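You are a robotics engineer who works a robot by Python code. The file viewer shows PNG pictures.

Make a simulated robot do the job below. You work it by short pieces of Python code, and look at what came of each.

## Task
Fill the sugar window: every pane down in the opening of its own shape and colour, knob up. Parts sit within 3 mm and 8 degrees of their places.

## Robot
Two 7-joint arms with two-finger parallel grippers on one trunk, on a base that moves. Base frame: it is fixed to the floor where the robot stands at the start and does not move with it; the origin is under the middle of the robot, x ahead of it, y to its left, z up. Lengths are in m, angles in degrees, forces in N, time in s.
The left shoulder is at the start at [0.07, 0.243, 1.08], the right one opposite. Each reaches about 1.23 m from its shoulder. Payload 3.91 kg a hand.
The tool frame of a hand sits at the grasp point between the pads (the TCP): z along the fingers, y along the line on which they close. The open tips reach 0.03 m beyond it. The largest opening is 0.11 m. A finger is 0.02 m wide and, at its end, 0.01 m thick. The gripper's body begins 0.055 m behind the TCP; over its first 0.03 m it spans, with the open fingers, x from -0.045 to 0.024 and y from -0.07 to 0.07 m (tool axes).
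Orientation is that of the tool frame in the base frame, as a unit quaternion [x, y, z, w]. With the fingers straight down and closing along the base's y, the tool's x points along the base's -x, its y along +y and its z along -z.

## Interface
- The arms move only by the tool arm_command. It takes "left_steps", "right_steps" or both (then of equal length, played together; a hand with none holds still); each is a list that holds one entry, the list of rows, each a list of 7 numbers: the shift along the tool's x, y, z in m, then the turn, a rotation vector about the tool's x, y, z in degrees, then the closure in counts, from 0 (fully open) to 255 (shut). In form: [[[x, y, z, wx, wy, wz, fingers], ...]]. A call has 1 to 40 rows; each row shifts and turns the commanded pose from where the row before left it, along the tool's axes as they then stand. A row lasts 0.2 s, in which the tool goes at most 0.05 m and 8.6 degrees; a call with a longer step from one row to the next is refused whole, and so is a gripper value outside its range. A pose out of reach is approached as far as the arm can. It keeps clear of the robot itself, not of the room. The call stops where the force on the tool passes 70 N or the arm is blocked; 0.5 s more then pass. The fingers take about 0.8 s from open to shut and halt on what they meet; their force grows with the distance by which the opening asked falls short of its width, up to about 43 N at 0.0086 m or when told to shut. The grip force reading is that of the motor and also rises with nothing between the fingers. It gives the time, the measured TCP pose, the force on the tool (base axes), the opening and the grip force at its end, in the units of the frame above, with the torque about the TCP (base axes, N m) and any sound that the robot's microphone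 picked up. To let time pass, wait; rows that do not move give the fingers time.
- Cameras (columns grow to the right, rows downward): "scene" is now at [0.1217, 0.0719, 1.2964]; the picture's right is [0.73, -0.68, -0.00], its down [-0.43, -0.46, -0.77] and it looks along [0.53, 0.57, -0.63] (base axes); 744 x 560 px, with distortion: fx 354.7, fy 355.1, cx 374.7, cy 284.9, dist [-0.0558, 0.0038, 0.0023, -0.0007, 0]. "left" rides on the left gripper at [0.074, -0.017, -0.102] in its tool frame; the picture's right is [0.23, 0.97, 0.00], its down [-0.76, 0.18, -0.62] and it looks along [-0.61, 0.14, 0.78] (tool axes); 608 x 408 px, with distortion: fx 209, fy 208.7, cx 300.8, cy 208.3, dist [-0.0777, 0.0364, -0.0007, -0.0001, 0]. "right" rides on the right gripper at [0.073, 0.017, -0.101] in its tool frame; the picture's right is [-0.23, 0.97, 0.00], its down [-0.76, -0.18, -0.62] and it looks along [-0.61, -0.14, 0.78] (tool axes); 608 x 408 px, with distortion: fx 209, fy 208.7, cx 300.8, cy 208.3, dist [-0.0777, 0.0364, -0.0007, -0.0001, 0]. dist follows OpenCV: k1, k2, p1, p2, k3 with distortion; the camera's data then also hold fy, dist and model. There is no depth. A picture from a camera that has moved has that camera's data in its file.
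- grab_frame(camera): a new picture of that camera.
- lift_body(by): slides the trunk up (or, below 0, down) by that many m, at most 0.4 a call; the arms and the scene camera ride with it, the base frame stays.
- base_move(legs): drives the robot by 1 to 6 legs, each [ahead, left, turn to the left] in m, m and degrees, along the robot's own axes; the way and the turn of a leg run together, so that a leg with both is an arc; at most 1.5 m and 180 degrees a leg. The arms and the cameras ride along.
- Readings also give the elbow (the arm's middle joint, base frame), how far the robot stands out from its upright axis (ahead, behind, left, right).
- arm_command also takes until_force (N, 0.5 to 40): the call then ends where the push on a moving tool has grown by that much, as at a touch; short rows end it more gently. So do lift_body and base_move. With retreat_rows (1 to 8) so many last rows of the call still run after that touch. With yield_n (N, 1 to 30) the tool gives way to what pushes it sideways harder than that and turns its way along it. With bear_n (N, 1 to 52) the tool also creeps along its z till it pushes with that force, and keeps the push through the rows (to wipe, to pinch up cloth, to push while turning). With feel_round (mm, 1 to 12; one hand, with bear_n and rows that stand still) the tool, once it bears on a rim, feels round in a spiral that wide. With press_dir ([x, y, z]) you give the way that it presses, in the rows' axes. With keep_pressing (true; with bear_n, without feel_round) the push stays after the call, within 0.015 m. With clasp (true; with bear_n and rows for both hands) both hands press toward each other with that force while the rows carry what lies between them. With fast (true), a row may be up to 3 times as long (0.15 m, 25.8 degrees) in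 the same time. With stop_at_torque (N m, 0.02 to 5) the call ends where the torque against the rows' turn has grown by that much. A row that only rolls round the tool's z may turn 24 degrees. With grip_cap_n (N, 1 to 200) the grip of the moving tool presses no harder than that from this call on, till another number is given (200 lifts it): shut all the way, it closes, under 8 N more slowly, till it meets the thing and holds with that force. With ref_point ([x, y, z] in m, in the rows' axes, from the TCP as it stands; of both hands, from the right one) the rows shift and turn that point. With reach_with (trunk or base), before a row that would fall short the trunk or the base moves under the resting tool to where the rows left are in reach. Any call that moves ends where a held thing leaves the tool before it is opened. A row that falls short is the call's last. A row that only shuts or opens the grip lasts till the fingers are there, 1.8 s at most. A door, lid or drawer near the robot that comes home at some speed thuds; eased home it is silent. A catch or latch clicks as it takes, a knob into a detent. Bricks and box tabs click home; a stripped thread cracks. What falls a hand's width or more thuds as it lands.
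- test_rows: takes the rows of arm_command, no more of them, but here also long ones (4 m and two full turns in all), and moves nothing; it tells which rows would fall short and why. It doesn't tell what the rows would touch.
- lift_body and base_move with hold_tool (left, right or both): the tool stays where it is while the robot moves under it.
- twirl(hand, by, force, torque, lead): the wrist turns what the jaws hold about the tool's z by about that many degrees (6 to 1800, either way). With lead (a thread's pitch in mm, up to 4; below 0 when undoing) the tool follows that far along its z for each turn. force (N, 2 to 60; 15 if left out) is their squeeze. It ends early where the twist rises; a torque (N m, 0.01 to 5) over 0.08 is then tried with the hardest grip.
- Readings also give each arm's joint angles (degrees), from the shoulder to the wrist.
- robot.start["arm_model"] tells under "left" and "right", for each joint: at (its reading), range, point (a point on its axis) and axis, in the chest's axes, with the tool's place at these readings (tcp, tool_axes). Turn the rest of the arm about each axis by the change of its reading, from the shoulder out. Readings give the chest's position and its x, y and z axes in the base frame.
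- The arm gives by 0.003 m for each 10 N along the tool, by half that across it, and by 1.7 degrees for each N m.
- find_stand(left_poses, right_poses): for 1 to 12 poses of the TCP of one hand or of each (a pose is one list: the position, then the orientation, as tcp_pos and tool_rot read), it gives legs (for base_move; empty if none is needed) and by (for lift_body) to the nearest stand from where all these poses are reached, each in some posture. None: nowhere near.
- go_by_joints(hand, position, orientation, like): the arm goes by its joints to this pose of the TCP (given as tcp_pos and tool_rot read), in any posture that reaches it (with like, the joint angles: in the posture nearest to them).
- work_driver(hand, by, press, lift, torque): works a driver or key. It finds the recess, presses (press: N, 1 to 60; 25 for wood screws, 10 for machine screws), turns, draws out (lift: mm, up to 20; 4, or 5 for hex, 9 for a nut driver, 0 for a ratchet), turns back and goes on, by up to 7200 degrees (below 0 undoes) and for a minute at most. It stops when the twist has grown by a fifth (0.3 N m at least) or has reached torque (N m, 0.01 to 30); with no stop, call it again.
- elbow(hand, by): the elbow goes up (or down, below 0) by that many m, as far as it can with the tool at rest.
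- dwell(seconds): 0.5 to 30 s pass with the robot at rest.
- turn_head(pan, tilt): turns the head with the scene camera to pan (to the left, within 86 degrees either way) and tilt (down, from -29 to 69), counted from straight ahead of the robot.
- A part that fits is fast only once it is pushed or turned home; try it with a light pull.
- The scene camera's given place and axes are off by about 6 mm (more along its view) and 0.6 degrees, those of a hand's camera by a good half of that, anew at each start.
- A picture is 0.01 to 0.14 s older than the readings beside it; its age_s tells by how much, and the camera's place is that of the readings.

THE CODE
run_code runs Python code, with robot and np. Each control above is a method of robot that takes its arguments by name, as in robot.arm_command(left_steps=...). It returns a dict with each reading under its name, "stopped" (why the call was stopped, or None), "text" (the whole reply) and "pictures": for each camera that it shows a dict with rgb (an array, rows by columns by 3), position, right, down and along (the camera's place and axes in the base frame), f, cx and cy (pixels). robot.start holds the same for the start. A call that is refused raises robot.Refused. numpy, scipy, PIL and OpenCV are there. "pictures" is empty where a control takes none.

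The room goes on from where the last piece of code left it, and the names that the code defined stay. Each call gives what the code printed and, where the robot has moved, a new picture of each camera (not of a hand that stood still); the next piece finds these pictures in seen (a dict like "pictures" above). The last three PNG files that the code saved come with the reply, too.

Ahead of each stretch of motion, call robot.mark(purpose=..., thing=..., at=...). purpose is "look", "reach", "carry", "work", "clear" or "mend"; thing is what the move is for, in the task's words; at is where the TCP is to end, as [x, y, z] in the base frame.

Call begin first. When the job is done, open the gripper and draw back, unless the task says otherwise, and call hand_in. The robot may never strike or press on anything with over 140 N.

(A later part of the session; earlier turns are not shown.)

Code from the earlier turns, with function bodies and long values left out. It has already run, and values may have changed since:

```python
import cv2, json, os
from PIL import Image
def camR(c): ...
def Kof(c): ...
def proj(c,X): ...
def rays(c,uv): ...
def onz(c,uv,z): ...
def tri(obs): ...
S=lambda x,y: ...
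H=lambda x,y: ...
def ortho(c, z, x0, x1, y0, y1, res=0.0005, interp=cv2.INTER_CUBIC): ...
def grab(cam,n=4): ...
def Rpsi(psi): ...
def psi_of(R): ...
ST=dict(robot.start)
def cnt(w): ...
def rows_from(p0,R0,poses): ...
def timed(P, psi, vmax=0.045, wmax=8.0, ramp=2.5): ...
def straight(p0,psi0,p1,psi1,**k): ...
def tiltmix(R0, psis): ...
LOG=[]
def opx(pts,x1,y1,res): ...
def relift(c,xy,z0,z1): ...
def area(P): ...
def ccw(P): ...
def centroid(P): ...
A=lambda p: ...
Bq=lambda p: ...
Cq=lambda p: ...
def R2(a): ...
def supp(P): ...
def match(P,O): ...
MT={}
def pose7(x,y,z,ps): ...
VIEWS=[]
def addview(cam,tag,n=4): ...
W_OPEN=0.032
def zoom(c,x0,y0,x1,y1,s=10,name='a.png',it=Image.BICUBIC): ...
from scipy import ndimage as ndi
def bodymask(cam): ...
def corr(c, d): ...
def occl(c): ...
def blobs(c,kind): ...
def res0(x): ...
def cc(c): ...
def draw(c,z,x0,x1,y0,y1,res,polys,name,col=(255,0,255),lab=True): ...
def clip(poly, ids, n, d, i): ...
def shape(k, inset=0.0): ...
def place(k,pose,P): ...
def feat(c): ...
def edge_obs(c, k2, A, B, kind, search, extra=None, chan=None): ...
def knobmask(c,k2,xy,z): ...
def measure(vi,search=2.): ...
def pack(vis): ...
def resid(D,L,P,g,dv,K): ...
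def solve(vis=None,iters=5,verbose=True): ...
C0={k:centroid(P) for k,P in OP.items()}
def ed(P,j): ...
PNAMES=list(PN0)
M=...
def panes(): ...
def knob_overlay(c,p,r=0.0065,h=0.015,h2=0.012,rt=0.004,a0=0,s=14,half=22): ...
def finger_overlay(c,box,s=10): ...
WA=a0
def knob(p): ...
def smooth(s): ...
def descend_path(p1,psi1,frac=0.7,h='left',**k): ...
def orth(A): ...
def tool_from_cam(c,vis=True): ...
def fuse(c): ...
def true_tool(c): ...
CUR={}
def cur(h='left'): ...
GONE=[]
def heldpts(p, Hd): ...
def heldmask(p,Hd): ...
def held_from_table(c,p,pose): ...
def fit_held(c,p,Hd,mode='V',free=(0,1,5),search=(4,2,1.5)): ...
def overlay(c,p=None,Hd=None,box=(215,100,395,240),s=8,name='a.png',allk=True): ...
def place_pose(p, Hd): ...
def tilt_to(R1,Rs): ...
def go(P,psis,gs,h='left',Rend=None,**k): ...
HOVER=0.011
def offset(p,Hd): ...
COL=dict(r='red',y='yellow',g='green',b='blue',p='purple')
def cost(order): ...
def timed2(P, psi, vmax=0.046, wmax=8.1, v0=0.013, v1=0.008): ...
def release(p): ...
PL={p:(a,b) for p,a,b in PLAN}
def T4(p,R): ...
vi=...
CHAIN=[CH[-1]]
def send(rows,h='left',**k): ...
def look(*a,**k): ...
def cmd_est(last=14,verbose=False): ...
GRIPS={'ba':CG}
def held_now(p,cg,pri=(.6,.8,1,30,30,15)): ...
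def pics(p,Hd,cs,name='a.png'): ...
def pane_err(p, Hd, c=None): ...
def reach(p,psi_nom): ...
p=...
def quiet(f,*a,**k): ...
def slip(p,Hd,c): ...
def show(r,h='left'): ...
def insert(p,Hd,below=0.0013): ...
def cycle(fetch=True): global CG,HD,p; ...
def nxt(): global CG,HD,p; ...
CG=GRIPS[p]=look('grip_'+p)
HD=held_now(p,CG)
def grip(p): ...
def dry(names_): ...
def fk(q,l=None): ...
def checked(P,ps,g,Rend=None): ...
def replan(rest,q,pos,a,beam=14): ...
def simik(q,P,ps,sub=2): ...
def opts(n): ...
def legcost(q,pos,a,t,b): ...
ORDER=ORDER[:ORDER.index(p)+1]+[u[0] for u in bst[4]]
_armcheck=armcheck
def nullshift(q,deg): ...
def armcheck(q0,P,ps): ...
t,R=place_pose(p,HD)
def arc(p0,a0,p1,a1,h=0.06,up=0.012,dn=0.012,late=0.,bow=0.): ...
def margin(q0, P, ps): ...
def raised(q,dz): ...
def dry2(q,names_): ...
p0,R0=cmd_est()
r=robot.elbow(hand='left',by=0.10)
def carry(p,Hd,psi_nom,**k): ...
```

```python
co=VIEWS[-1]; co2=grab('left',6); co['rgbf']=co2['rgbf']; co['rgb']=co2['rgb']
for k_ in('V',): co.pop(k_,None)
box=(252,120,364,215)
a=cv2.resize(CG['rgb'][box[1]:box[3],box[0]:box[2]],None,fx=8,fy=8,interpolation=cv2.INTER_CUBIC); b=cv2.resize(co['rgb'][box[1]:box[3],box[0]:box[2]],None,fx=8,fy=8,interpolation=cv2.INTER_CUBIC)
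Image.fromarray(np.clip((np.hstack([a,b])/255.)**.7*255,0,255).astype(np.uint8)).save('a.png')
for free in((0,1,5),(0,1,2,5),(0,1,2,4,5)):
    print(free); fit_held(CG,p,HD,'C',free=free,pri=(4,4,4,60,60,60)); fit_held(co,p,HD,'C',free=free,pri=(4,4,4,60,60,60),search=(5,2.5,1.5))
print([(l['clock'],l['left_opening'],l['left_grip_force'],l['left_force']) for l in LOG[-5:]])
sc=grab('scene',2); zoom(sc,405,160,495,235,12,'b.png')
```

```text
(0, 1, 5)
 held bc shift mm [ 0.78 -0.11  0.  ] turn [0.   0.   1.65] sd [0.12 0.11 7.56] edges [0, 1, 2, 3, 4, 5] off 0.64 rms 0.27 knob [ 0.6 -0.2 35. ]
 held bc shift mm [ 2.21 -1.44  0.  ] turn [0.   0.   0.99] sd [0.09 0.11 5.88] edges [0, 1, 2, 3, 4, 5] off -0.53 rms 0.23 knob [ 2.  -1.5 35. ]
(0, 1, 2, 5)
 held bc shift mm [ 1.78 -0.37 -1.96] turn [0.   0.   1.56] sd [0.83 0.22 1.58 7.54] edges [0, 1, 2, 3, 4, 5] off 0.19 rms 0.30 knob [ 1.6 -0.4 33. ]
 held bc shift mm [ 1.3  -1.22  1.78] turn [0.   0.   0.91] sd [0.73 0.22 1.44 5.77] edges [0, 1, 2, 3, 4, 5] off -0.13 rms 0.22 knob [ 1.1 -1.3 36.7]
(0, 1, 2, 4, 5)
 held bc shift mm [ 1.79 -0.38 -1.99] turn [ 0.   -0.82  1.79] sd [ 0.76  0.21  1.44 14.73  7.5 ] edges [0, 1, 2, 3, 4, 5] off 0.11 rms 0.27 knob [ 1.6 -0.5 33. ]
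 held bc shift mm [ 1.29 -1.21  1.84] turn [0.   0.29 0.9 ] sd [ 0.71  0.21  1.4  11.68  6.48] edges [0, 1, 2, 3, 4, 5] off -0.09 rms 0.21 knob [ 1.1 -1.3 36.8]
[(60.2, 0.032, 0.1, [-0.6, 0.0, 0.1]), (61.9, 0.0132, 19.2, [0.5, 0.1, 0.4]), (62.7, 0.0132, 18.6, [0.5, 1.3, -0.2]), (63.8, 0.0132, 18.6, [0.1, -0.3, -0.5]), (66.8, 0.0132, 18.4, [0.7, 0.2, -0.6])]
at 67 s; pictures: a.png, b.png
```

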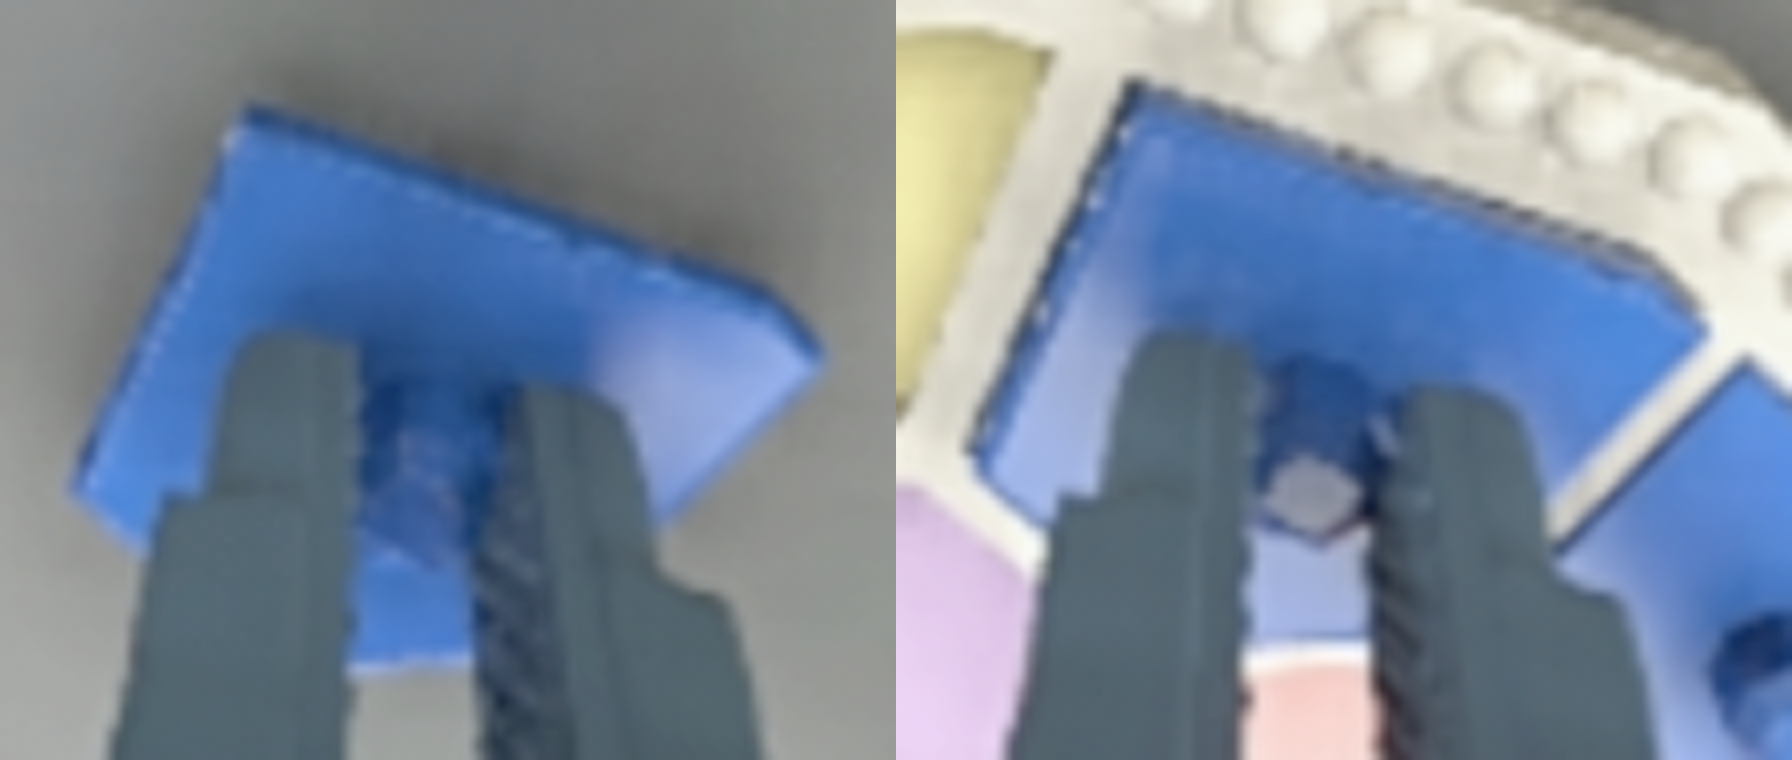

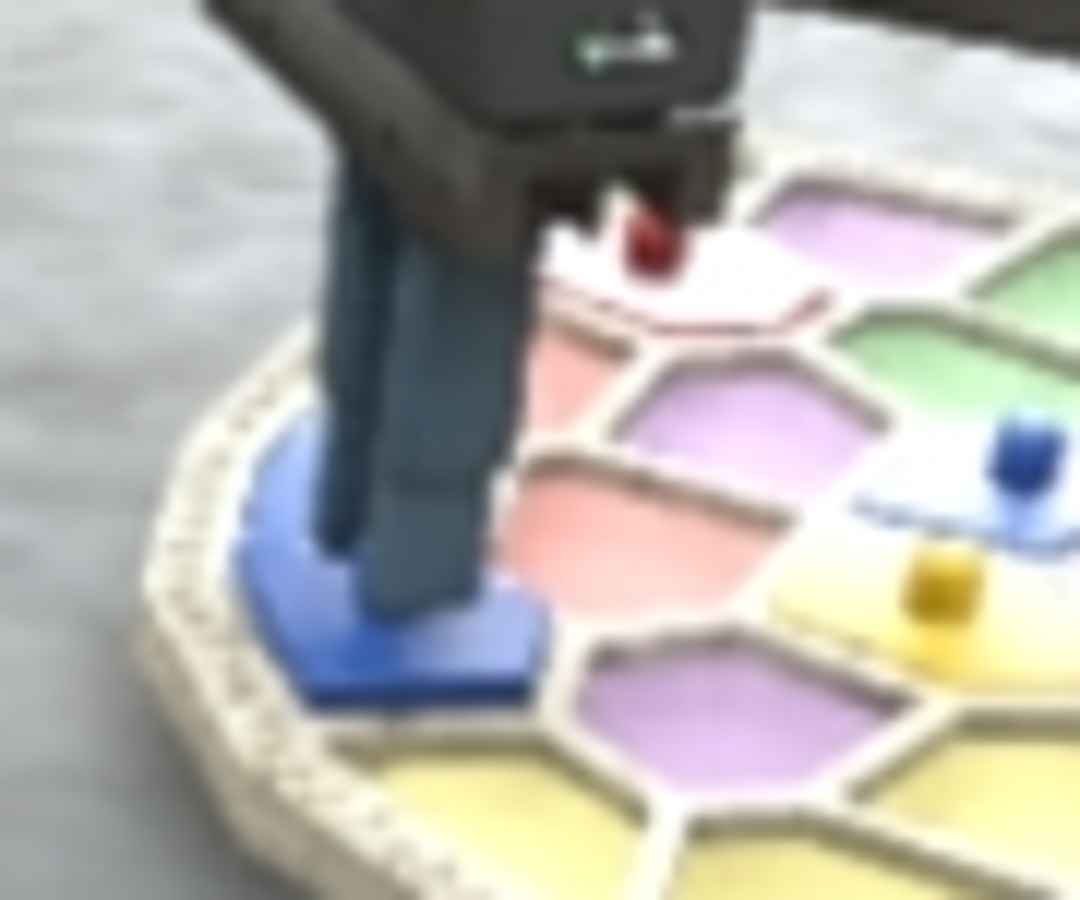

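```python
p0,R0=cmd_est(); dl=R0@np.array([-.0004,-.0006,0])
r=send(rows_from(p0,R0,[(p0+[dl[0],dl[1],-z],R0,255) for z in(.001,.0027,.0044,.006,.0073,.0085)]),until_force=3.5)
H2=(HD[0],HD[1]+[0,0,.0045])
c=look('in_'+p,held=heldmask(p,H2))
if r['stopped']:
    back=cur()[0][2]-0.0004-(p0[2]-.0085); CHAIN[0]=CHAIN[0]@T4([0,0,-max(back,0)],np.eye(3)); c['ch']=CHAIN[0].copy()
print(pane_err(p,H2),r['stopped'])
overlay(c,p,H2,(240,110,400,235),9); sc=grab('scene',2); zoom(sc,405,160,495,235,12,'b.png')
```

```text
t 68.7 stop stopped in row 6 (left hand): the force on the tool changed  F [0.5, 0.2, -0.1] open 0.0132 q [-31.7, 125.6, 19.7, 108.4, 114.4, -65.8, 2.2]
 view 31 in_bc n 69 mad 0.13 dv [-0.   0.3 -0.6  0.9  0.   0.7]
 true [0.5859 0.4848 0.952 ] psi -27.06 zax [0.0007 0.0031]
(array([-0.0003, -0.0007, -0.0001]), np.float64(-0.012866834792737751)) stopped in row 6 (left hand): the force on the tool changed by as much as was asked; the commanded pose now lies on the row's line, as far along as the tool got
at 69 s; pictures: scene, left, a.png, b.png
```

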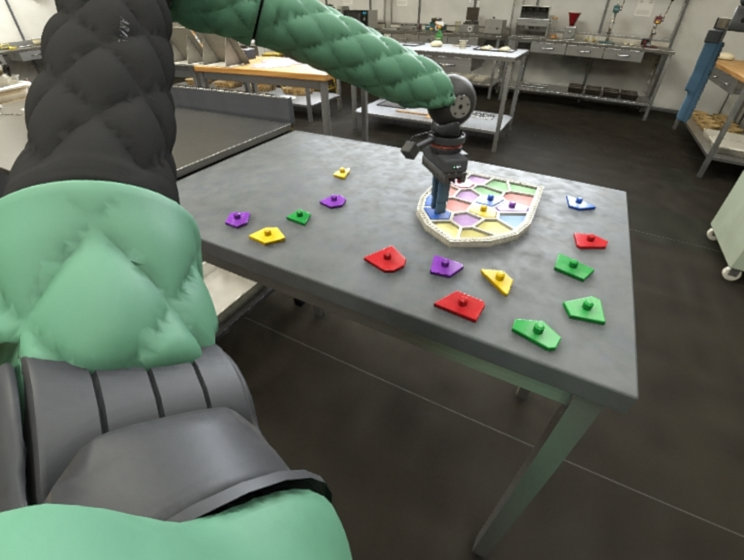

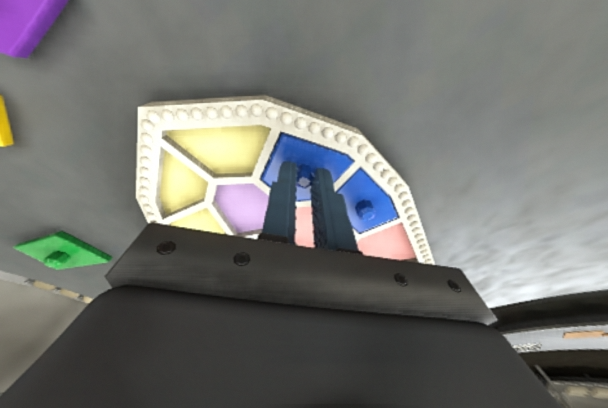

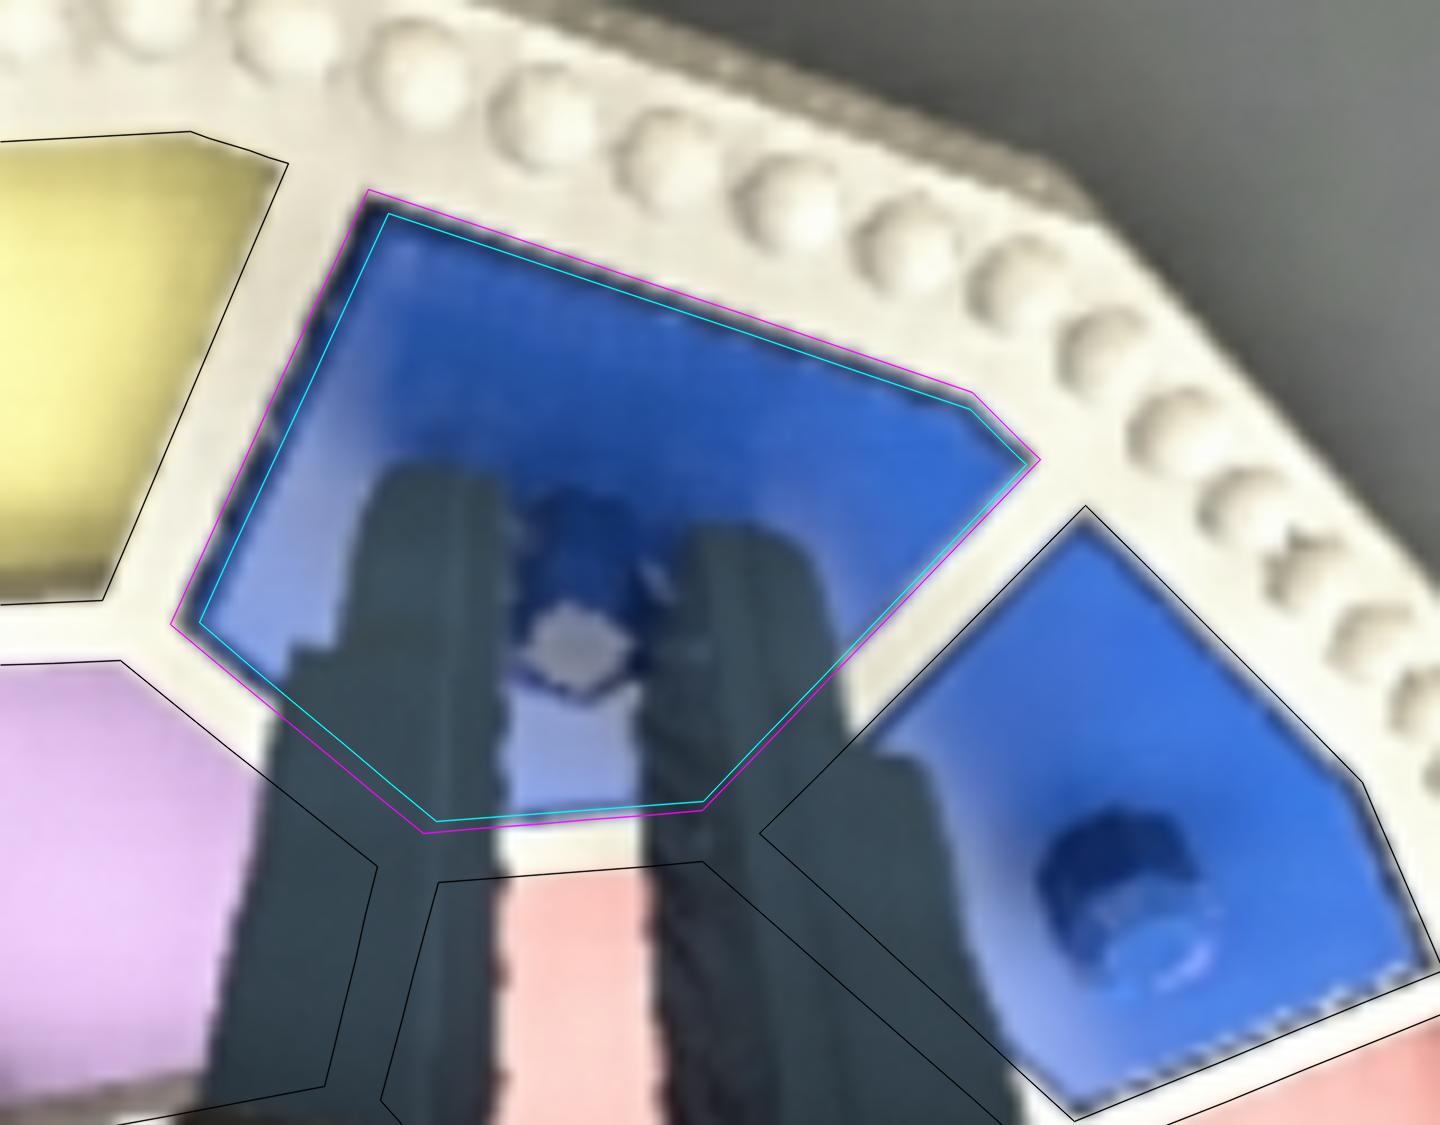

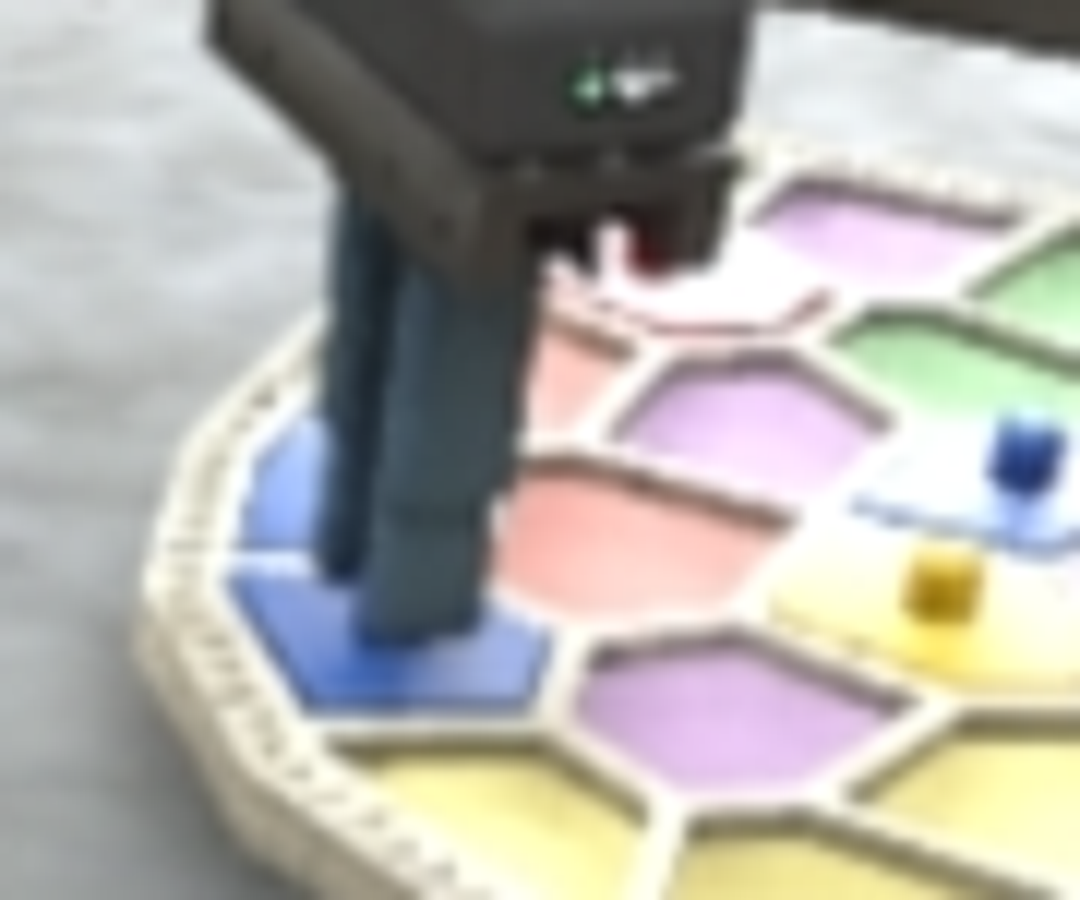

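```python
ZG=0.0337
nxt()
```

```text
t 69.2 stop - F [0.0, 0.5, 0.2] open 0.032 q [-31.7, 125.7, 19.8, 108.5, 114.5, -65.8, 2.2]
 arm: table clearance 0.21, joint margin 21, elbow [0.15 0.69 1.32]
reach yb 18 rows to [0.5908 0.8198 0.9387] psi 91.7
t 73.8 stop - F [0.1, -0.6, 0.2] open 0.032 q [-29.4, 124.1, -2.4, 78.7, 129.3, -64.8, 80.0]
 view 32 at_yb n 15 mad 0.08 dv [ 0.8 -0.1  0.2 -0.3  1.1 -1.8]
 true [0.5912 0.8199 0.9379] psi 91.77 zax [0.0029 0.0036]
 knob in tool [ 0.2  0.2 32.9] flats off -0.0
t 75.4 stop - F [-0.6, -0.1, 0.7] open 0.0131 q [-29.6, 123.9, -2.2, 78.4, 129.4, -65.1, 79.8]
 view 33 grip_yb n 9 mad 0.13 dv [ 0.5 -0.4 -0.4  0.3  0.5 -0.2]
 true [0.5919 0.8212 0.9376] psi 91.80 zax [-0.0019  0.0007]
 held yb shift mm [-0.76  0.45  0.  ] turn [ 0.    0.   -0.26] sd [0.13 0.11 3.99] edges [0, 1, 2, 4] off 0.23 rms 0.25 knob [ 0.4  0.  32.6]
 flats off -0.26
at 75 s; pictures: scene, left, b.png
```

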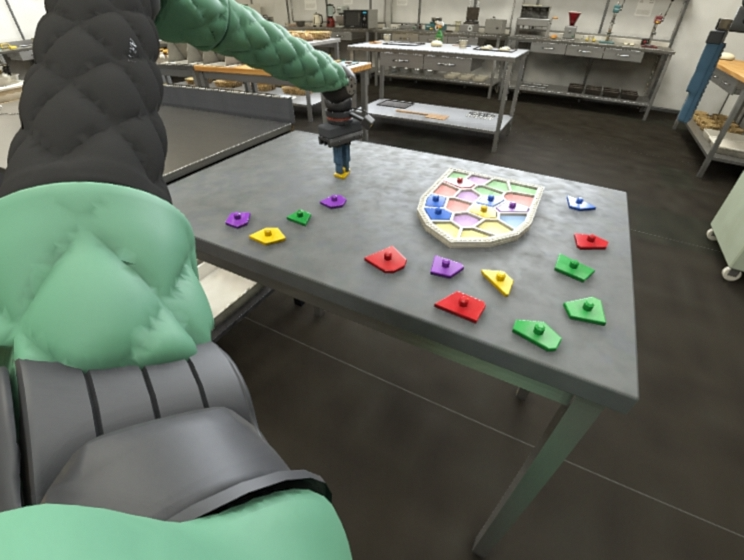

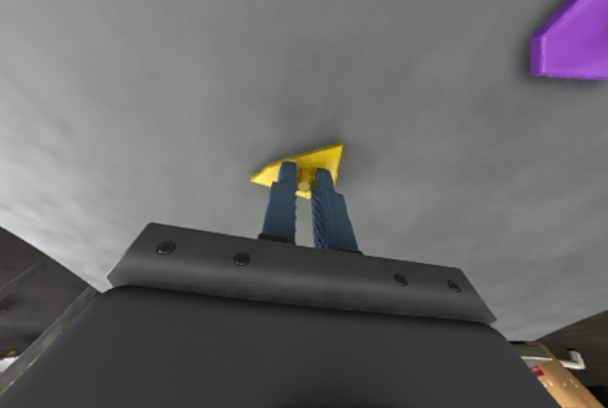

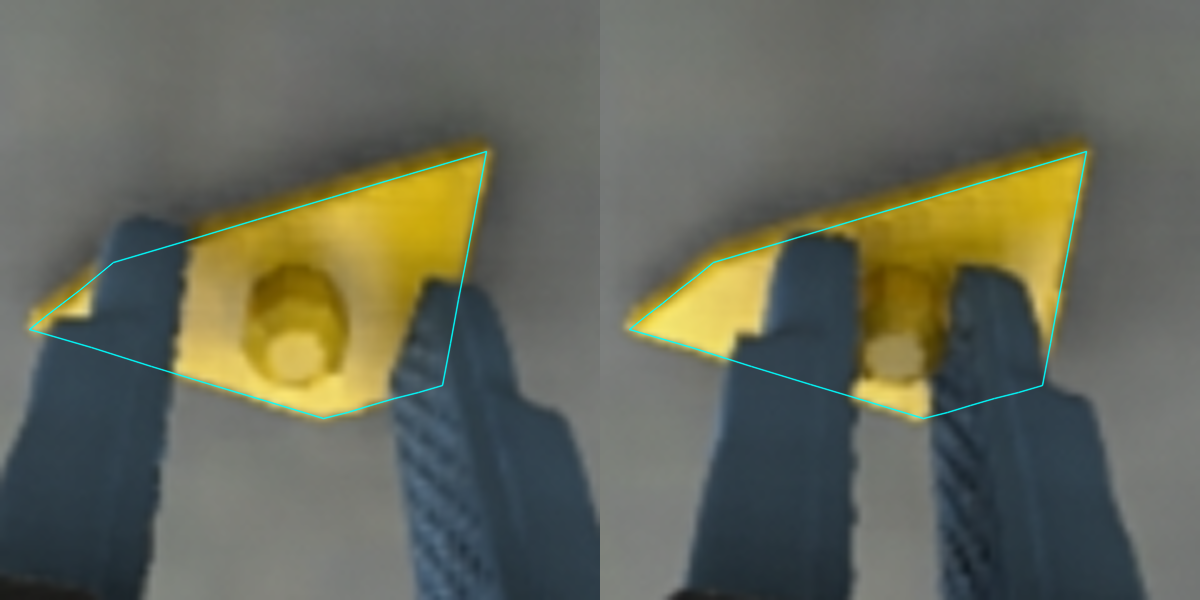

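```python
cycle()
```

```text
arm: table clearance 0.23, joint margin 11, elbow [0.2  0.61 1.4 ]
carry yb 14 rows to [0.576  0.3828 0.956 ] psi 91.7 -> 17.9
t 78.8 stop - F [-0.5, 0.5, -0.7] open 0.0131 q [-33.2, 133.9, 22.1, 113.8, 118.2, -60.2, 55.6]
 view 34 over_yb n 61 mad 0.16 dv [-0.8 -0.5  0.3 -0.2  1.7  1.8]
 true [0.5761 0.3822 0.9559] psi 18.02 zax [ 0.0019 -0.0009]
 slip check mm [-0.45  0.3 ] deg 0.84
 pane lacks mm [ -0.19   0.87 -10.83] deg -0.06
t 80.5 stop stopped in row 6 (left hand): the force on the tool changed  F [-0.3, -0.7, -0.6] open 0.0131 q [-33.9, 133.9, 21.9, 113.9, 117.5, -59.4, 55.8]
 view 35 in_yb n 49 mad 0.13 dv [-1.   0.   0.7 -0.2  1.7  1.4]
 true [0.5764 0.3835 0.9459] psi 18.04 zax [-0.0004 -0.0014]
 SEAT yb off mm [-0.5  -0.38] deg -0.11 over frame 0.81 mm
 slip check mm [-0.93  0.52] deg 1.31
t 81.5 stop - F [0.4, -0.9, 0.1] open 0.0319 q [-34.0, 133.9, 21.9, 113.9, 117.6, -59.4, 55.8]
 arm: table clearance 0.21, joint margin 13, elbow [-0.2   0.71  1.3 ]
reach pc 15 rows to [0.2636 0.7819 0.9388] psi -34.8
t 85.1 stop - F [-0.8, 0.1, 0.3] open 0.0319 q [36.9, 125.1, -56.5, 115.7, 110.1, -66.6, -39.6]
 view 36 at_pc n 21 mad 0.16 dv [ 0.2  0.8  1.2 -1.  -0.7  0.1]
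 true [0.2655 0.7819 0.9387] psi -34.89 zax [-0.0015 -0.0008]
 knob in tool [ 2.  -1.1 33.7] flats off -0.1
t 86.8 stop - F [-0.3, 0.1, 0.1] open 0.0132 q [36.3, 125.3, -56.4, 115.9, 110.3, -66.0, -39.6]
 view 37 grip_pc n 14 mad 0.23 dv [ 0.7  0.3  0.1 -0.4  0.1 -0.1]
 true [0.2648 0.781  0.94  ] psi -34.89 zax [-0.0014 -0.0005]
 held pc shift mm [0.55 0.75 0.  ] turn [0.   0.   0.55] sd [0.1  0.09 5.09] edges [0, 1, 3, 4] off -0.05 rms 0.35 knob [ 2.6  0.3 35. ]
 flats off 0.55
at 87 s; pictures: scene, left, a.png, b.png
```

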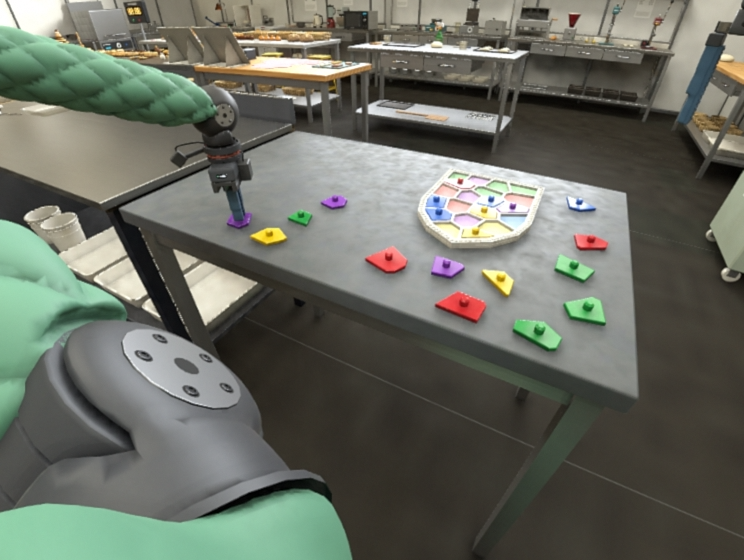

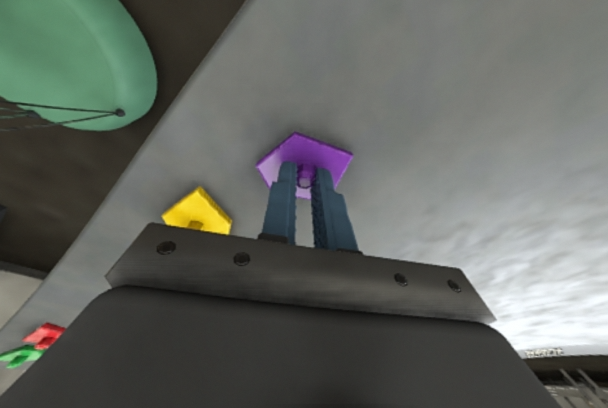

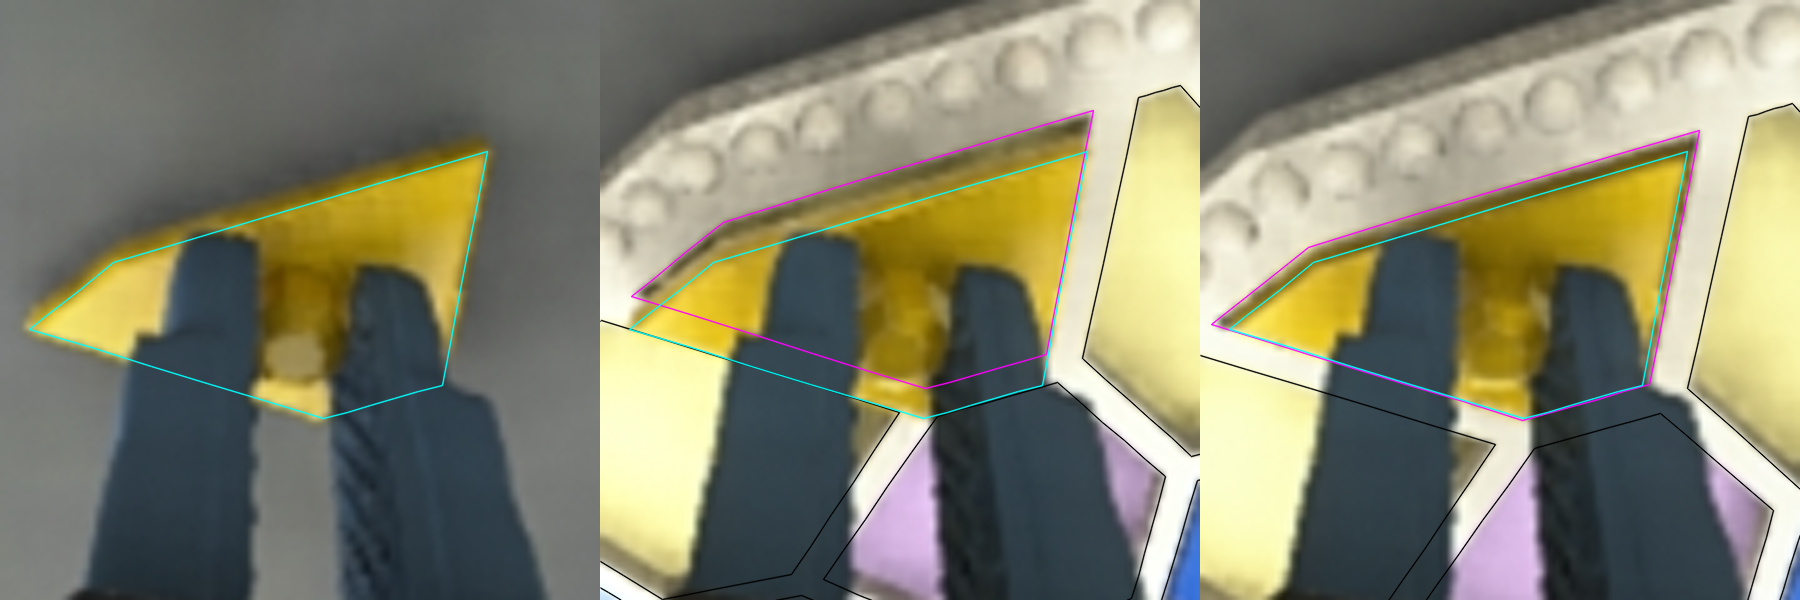

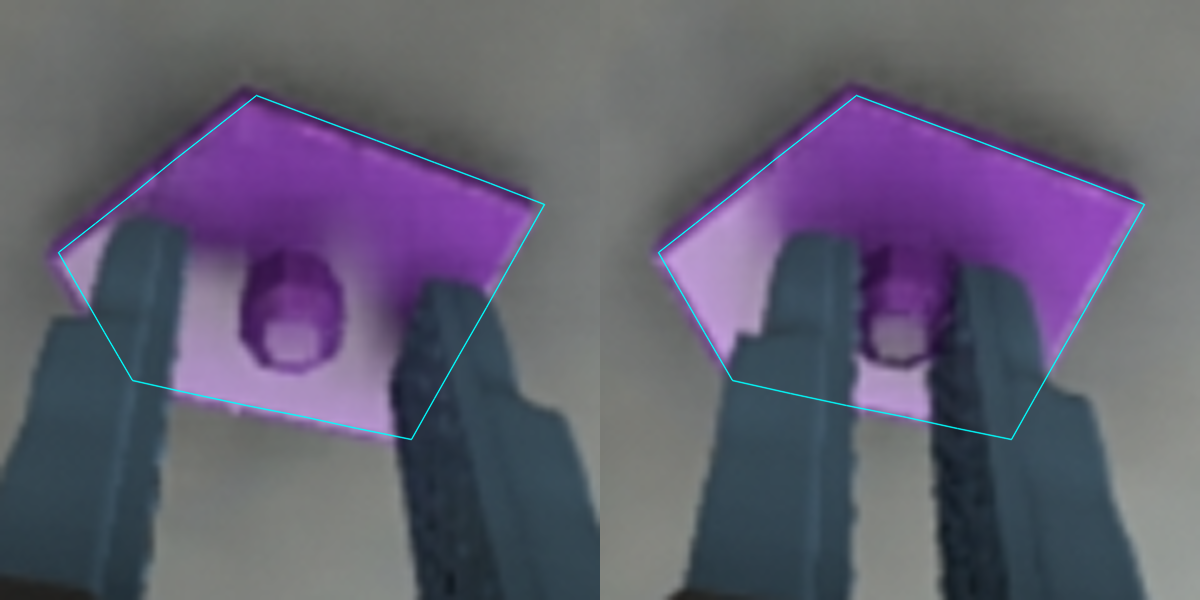

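```python
YK=-0.0001
_held_now=held_now
def held_now(p,cg): return _held_now(p,cg,pri=(.8,.08,1,30,30,3.5))
HD=held_now(p,CG)
cycle()
```

```text
held pc shift mm [0.54 0.34 0.  ] turn [0.   0.   0.21] sd [0.13 0.12 4.52] edges [0, 1, 3, 4] off -0.03 rms 0.35 knob [ 2.5  0.2 35. ]
 flats off 0.21
 arm: table clearance 0.23, joint margin 1, elbow [0.28 0.54 1.39]
carry pc 21 rows to [0.713  0.4964 0.9584] psi -34.8 -> 108.4
t 90.0 stop stopped in row 14 (left hand): the held thing left the tool; F [-0.7, -0.1, 0.3] open 0.0 q [-14.2, 125.4, 0.8, 105.4, 120.7, -67.8, 67.3]
  !! stopped in row 14 (left hand): the held thing left the tool; the commanded pose is now the measured one
Traceback (most recent call last):
  File "code50", line 6, in <module>
    cycle()
    ~~~~~^^
  File "code32", line 28, in cycle
    HD=carry(p,HD,PL[p][1]); co=VIEWS[-1]; s=slip(p,HD,co); d,da=pane_err(p,HD); print(' pane lacks mm',(d*1e3).round(2),'deg %.2f'%da)
  File "code45", line 12, in carry
    r=go(P,ps,255); assert r['stopped'] is None and r['left_opening']>.011
                           ^^^^^^^^^^^^^^^^^^^^^^^^^^^^^^^^^^^^^^^^^^^^^^^
AssertionError
at 90 s; pictures: scene, left
```

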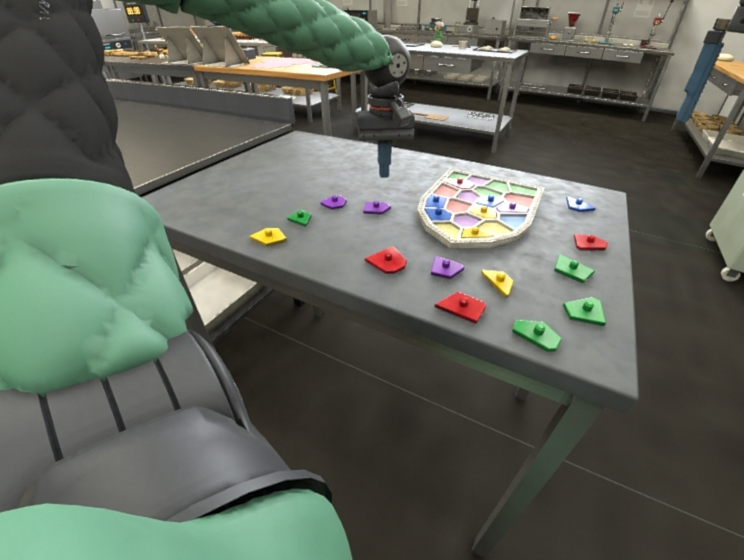

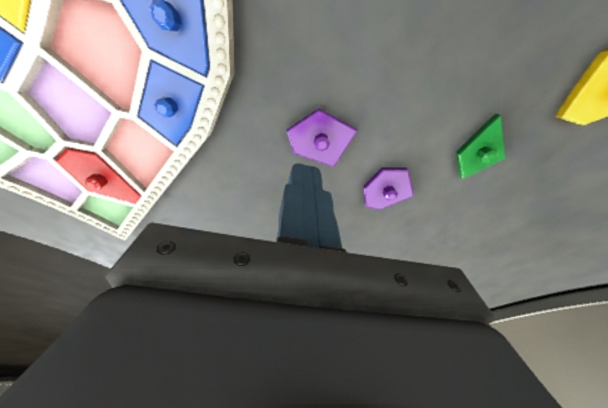

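```python
print(ST['text'][:400])
ip=PNAMES.index('pc')
for c in VIEWS:
    c['gone']=tuple(set(c.get('gone',()))|{'pc'}); c.pop('ch',None)
    if 'obs' in c: c['obs']=[o for o in c['obs'] if o[1]!=ip]
c=look('dropped_pc',5)
k2=cc(c); px=[b for col,b in blobs(c,'pane') if col=='p' and np.linalg.norm(b.mean(0)-[321,138])<12][0]
hull=ccw(cv2.convexHull(onz(k2,px,M['g'][0]-.001)[:,:2].astype(np.float32))[:,0].astype(float))
Ps=shape('P2',M['g'][3])[0]; e,rot,gap,alt=match(Ps,hull); print(e,rot,gap,alt,centroid(hull))
M['P'][ip]=np.r_[centroid(hull)-R2(rot)@(centroid(Ps)-C0['P2']),rot]
GONE.remove('pc'); c['gone']=tuple(GONE); vi=len(VIEWS)-1
for sr in(3,1.5): measure(vi,sr); solve(verbose=False)
print(M['P'][ip],M['sdP'][ip]); solve(iters=1,verbose=2); CUR['left']=true_tool(c); print(cur()[0],psi_of(cur()[1]))
draw(cc(c),M['g'][0],0.33,0.72,0.42,0.78,0.0003,{n:v for n,v in panes().items() if n not in GONE},'a.png');
```

```text
clock: 90.0
left_tcp_pos: [0.538, 0.606, 1.0086]
left_tool_rot: [-0.448, 0.894, 0.0, -0.001]
left_force: [-0.7, -0.1, 0.3]
left_wrist_torque: [-0.02, 0.0, -0.04]
left_opening: 0.0
left_grip_force: 33.1
left_joint angles: [-14.2, 125.4, 0.8, 105.4, 120.7, -67.8, 67.3]
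left_elbow: [0.067, 0.684, 1.3748]
right_tcp_pos: [0.5186, 0.0717, 1.226]
right_tool_rot: [0.001, 1.0, -0.002, 0.001]
right_force: [
 view 38 dropped_pc n 156 mad 0.20 dv [ 0.4  0.6  0.1  0.3  0.7 -0.3]
 true [0.5378 0.6065 1.0082] psi 53.21 zax [-0.0024 -0.0004]
Traceback (most recent call last):
  File "code51", line 8, in <module>
    k2=cc(c); px=[b for col,b in blobs(c,'pane') if col=='p' and np.linalg.norm(b.mean(0)-[321,138])<12][0]
                 ~~~~~~~~~~~~~~~~~~~~~~~~~~~~~~~~~~~~~~~~~~~~~~~~~~~~~~~~~~~~~~~~~~~~~~~~~~~~~~~~~~~~~~~^^^
IndexError: list index out of range
at 90 s; pictures: none, as the robot has not moved
```

```python
print(ST['robot x, y, heading'])
hsv=cv2.cvtColor(c['rgbf']/255.,cv2.COLOR_RGB2HSV); m=(abs(hsv[...,0]-280)<25)&(hsv[...,1]>.25)
lab,_=ndi.label(ndi.binary_fill_holes(m)); yy,xx=np.nonzero(lab==lab[125,321]); px=np.c_[xx,yy].astype(float); k2=cc(c)
hull=ccw(cv2.convexHull(onz(k2,px,M['g'][0]-.001)[:,:2].astype(np.float32))[:,0].astype(float))
Ps=shape('P2',M['g'][3])[0]; e,rot,gap,alt=match(Ps,hull); print(e,rot,gap,alt,centroid(hull))
M['P'][ip]=np.r_[centroid(hull)-R2(rot)@(centroid(Ps)-C0['P2']),rot]
GONE.remove('pc'); c['gone']=tuple(GONE); vi=len(VIEWS)-1
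for sr in(3,1.5): measure(vi,sr); solve(verbose=False)
print(M['P'][ip],M['sdP'][ip]); solve(iters=1,verbose=2); CUR['left']=true_tool(c); print(cur()[0],psi_of(cur()[1]))
draw(cc(c),M['g'][0],0.33,0.72,0.42,0.78,0.0003,{n:v for n,v in panes().items() if n not in GONE},'a.png');
```

```text
[-0.1153, 0.0023, -0.4]
0.28960798681278127 -61 0.4147234287103336 3.6210343573098154 [0.5205 0.6128]
[  0.5186   0.6117 -60.9859] [0.0002 0.0002 0.4374]
zp,zw,lead,clear [904.9766 912.3963   5.9587   1.3643] +- [1.6747 1.6736 0.0171 0.0298] bias [ 0.19 -0.4  -0.31  0.    0.    0.1  -0.23 -0.29 -0.28 -0.11 -0.11 -0.23 -0.16  0.    0.  ]
left mount [-2.22 -1.34  1.74 -3.03  2.    3.73] +- [0.16 1.05 1.31 0.3  0.43 0.5 ] K [-0. -0.]
  37 left grip_pc 14 mad 0.24 dv [ 0.67  0.37  0.11 -0.44  0.04 -0.09]
  38 left dropped_pc 168 mad 0.20 dv [ 0.42  0.62  0.04  0.25  0.75 -0.22]
[0.5378 0.6065 1.0083] 53.21085607579019
at 90 s; pictures: a.png
```

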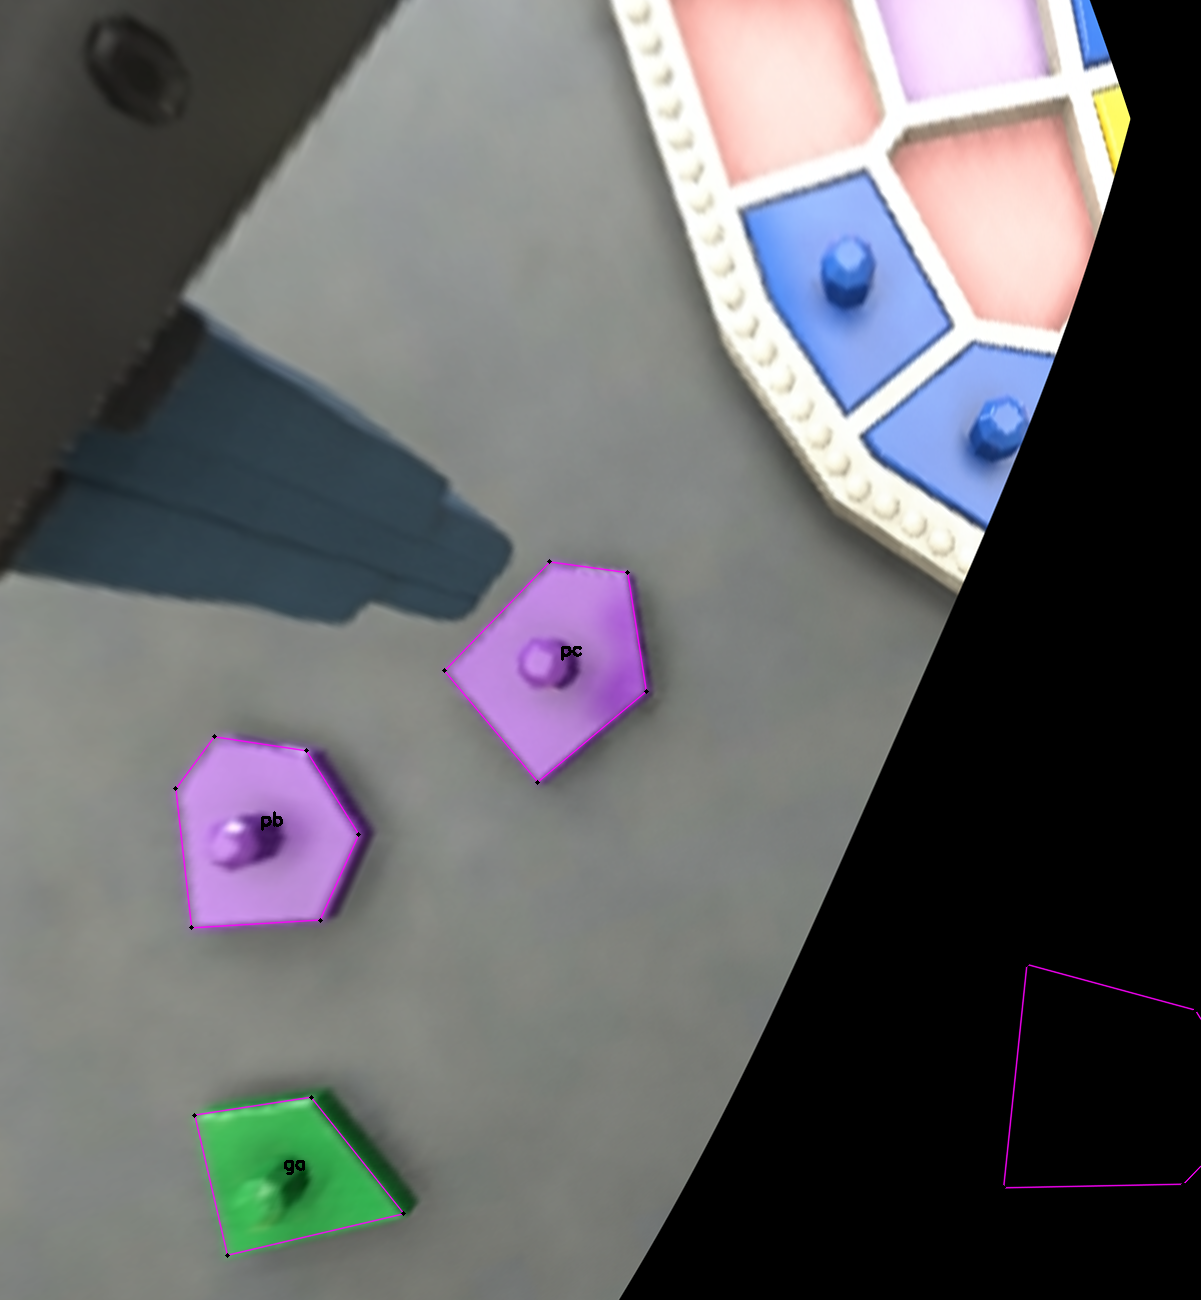

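```python
ZT=true_tool(VIEWS[8])[0][2]-M['g'][0]; print('tips touch at',ZT)
for n,cg in GRIPS.items(): print(n,round((true_tool(cg)[0][2]-M['g'][0]-ZT)*1e3,1),end='; ')
print()
ZG=ZT+0.0007; GV=239
def grip(p):
    t,R=cur(); kn=R.T@(np.r_[knob(p),M['g'][0]]-t)
    assert abs(kn[0])<.007 and abs(kn[1])<.007 and ZT-.0015<kn[2]<.040,kn
    d=[.8*kn[0] if abs(kn[0])>.003 else 0,.8*kn[1] if abs(kn[1])>.0018 else 0,.9*(kn[2]-ZG) if kn[2]-ZG>.0007 else 0]
    rows=([[*d,0,0,0,cnt(W_OPEN)]] if any(d) else [])+[[0,0,0,0,0,0,GV]]
    r=send(rows,grip_cap_n=200); GONE.append(p); print(' grip force',r['left_grip_force'])
    assert .010<r['left_opening']<.0145 and r['left_grip_force']>12
    c=look('grip_'+p); print(' tips over pane %.1f mm'%((cur()[0][2]-M['g'][0]-ZT)*1e3)); return c
p='pc'; i=PNAMES.index(p); a1=WA+M['P'][i,2]+90; t=np.r_[knob(p),M['g'][0]+ZG]; PL[p]=(a1,108.2)
p0,R0=cur(); s=np.linspace(0,1,200); u=smooth(s/.65); a0=psi_of(R0)
P,ps=timed2(np.c_[p0[:2]+np.outer(u,t[:2]-p0[:2]),p0[2]+s*(t[2]-p0[2])],a0+u*(a1-a0),vmax=.016,v1=.006); print(len(P))
robot.mark(purpose='mend',thing='purple pane that slipped',at=t.round(4).tolist())
r=go(P,ps,cnt(W_OPEN)); c=look('at_pc2'); tt,R=cur(); print('knob in tool',R.T@(np.r_[knob(p),M['g'][0]]-tt)*1e3)
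CG=GRIPS[p]=grip(p); HD=held_now(p,CG); pics(p,HD,[VIEWS[-2],CG],'b.png')
```

```text
tips touch at 0.03274929074366606
ba 2.2; ya 2.4; bb 2.0; ra 0.5; pa 1.4; bc 2.3; yb -0.1; pc 2.3; 
6
t 91.6 stop - F [-0.4, 0.1, 1.2] open 0.0321 q [-16.2, 122.2, -1.9, 108.2, 115.3, -63.2, 63.7]
 view 39 at_pc2 n 100 mad 0.21 dv [-0.3  0.3  0.1  0.   0.6  0.8]
 true [0.5219 0.6136 0.9379] psi 47.36 zax [-0.0036  0.0059]
knob in tool [ 1.2287  0.2939 32.9159]
t 92.2 stop - F [0.8, 0.9, 0.7] open 0.0128 q [-16.1, 122.2, -1.9, 108.1, 115.3, -63.3, 63.6]
 grip force 29.8
 view 40 grip_pc n 92 mad 0.25 dv [-0.2  0.1  0.  -0.1 -0.   0.1]
 true [0.5217 0.6138 0.938 ] psi 47.37 zax [-0.0038  0.0045]
 tips over pane 0.3 mm
 held pc shift mm [ 0.23 -0.18  0.  ] turn [ 0.    0.   -0.32] sd [0.11 0.15 5.79] edges [0, 1, 2, 3, 4] off 0.29 rms 0.41 knob [ 1.4 -0.3 33. ]
 flats off -0.32
at 92 s; pictures: scene, left, b.png
```

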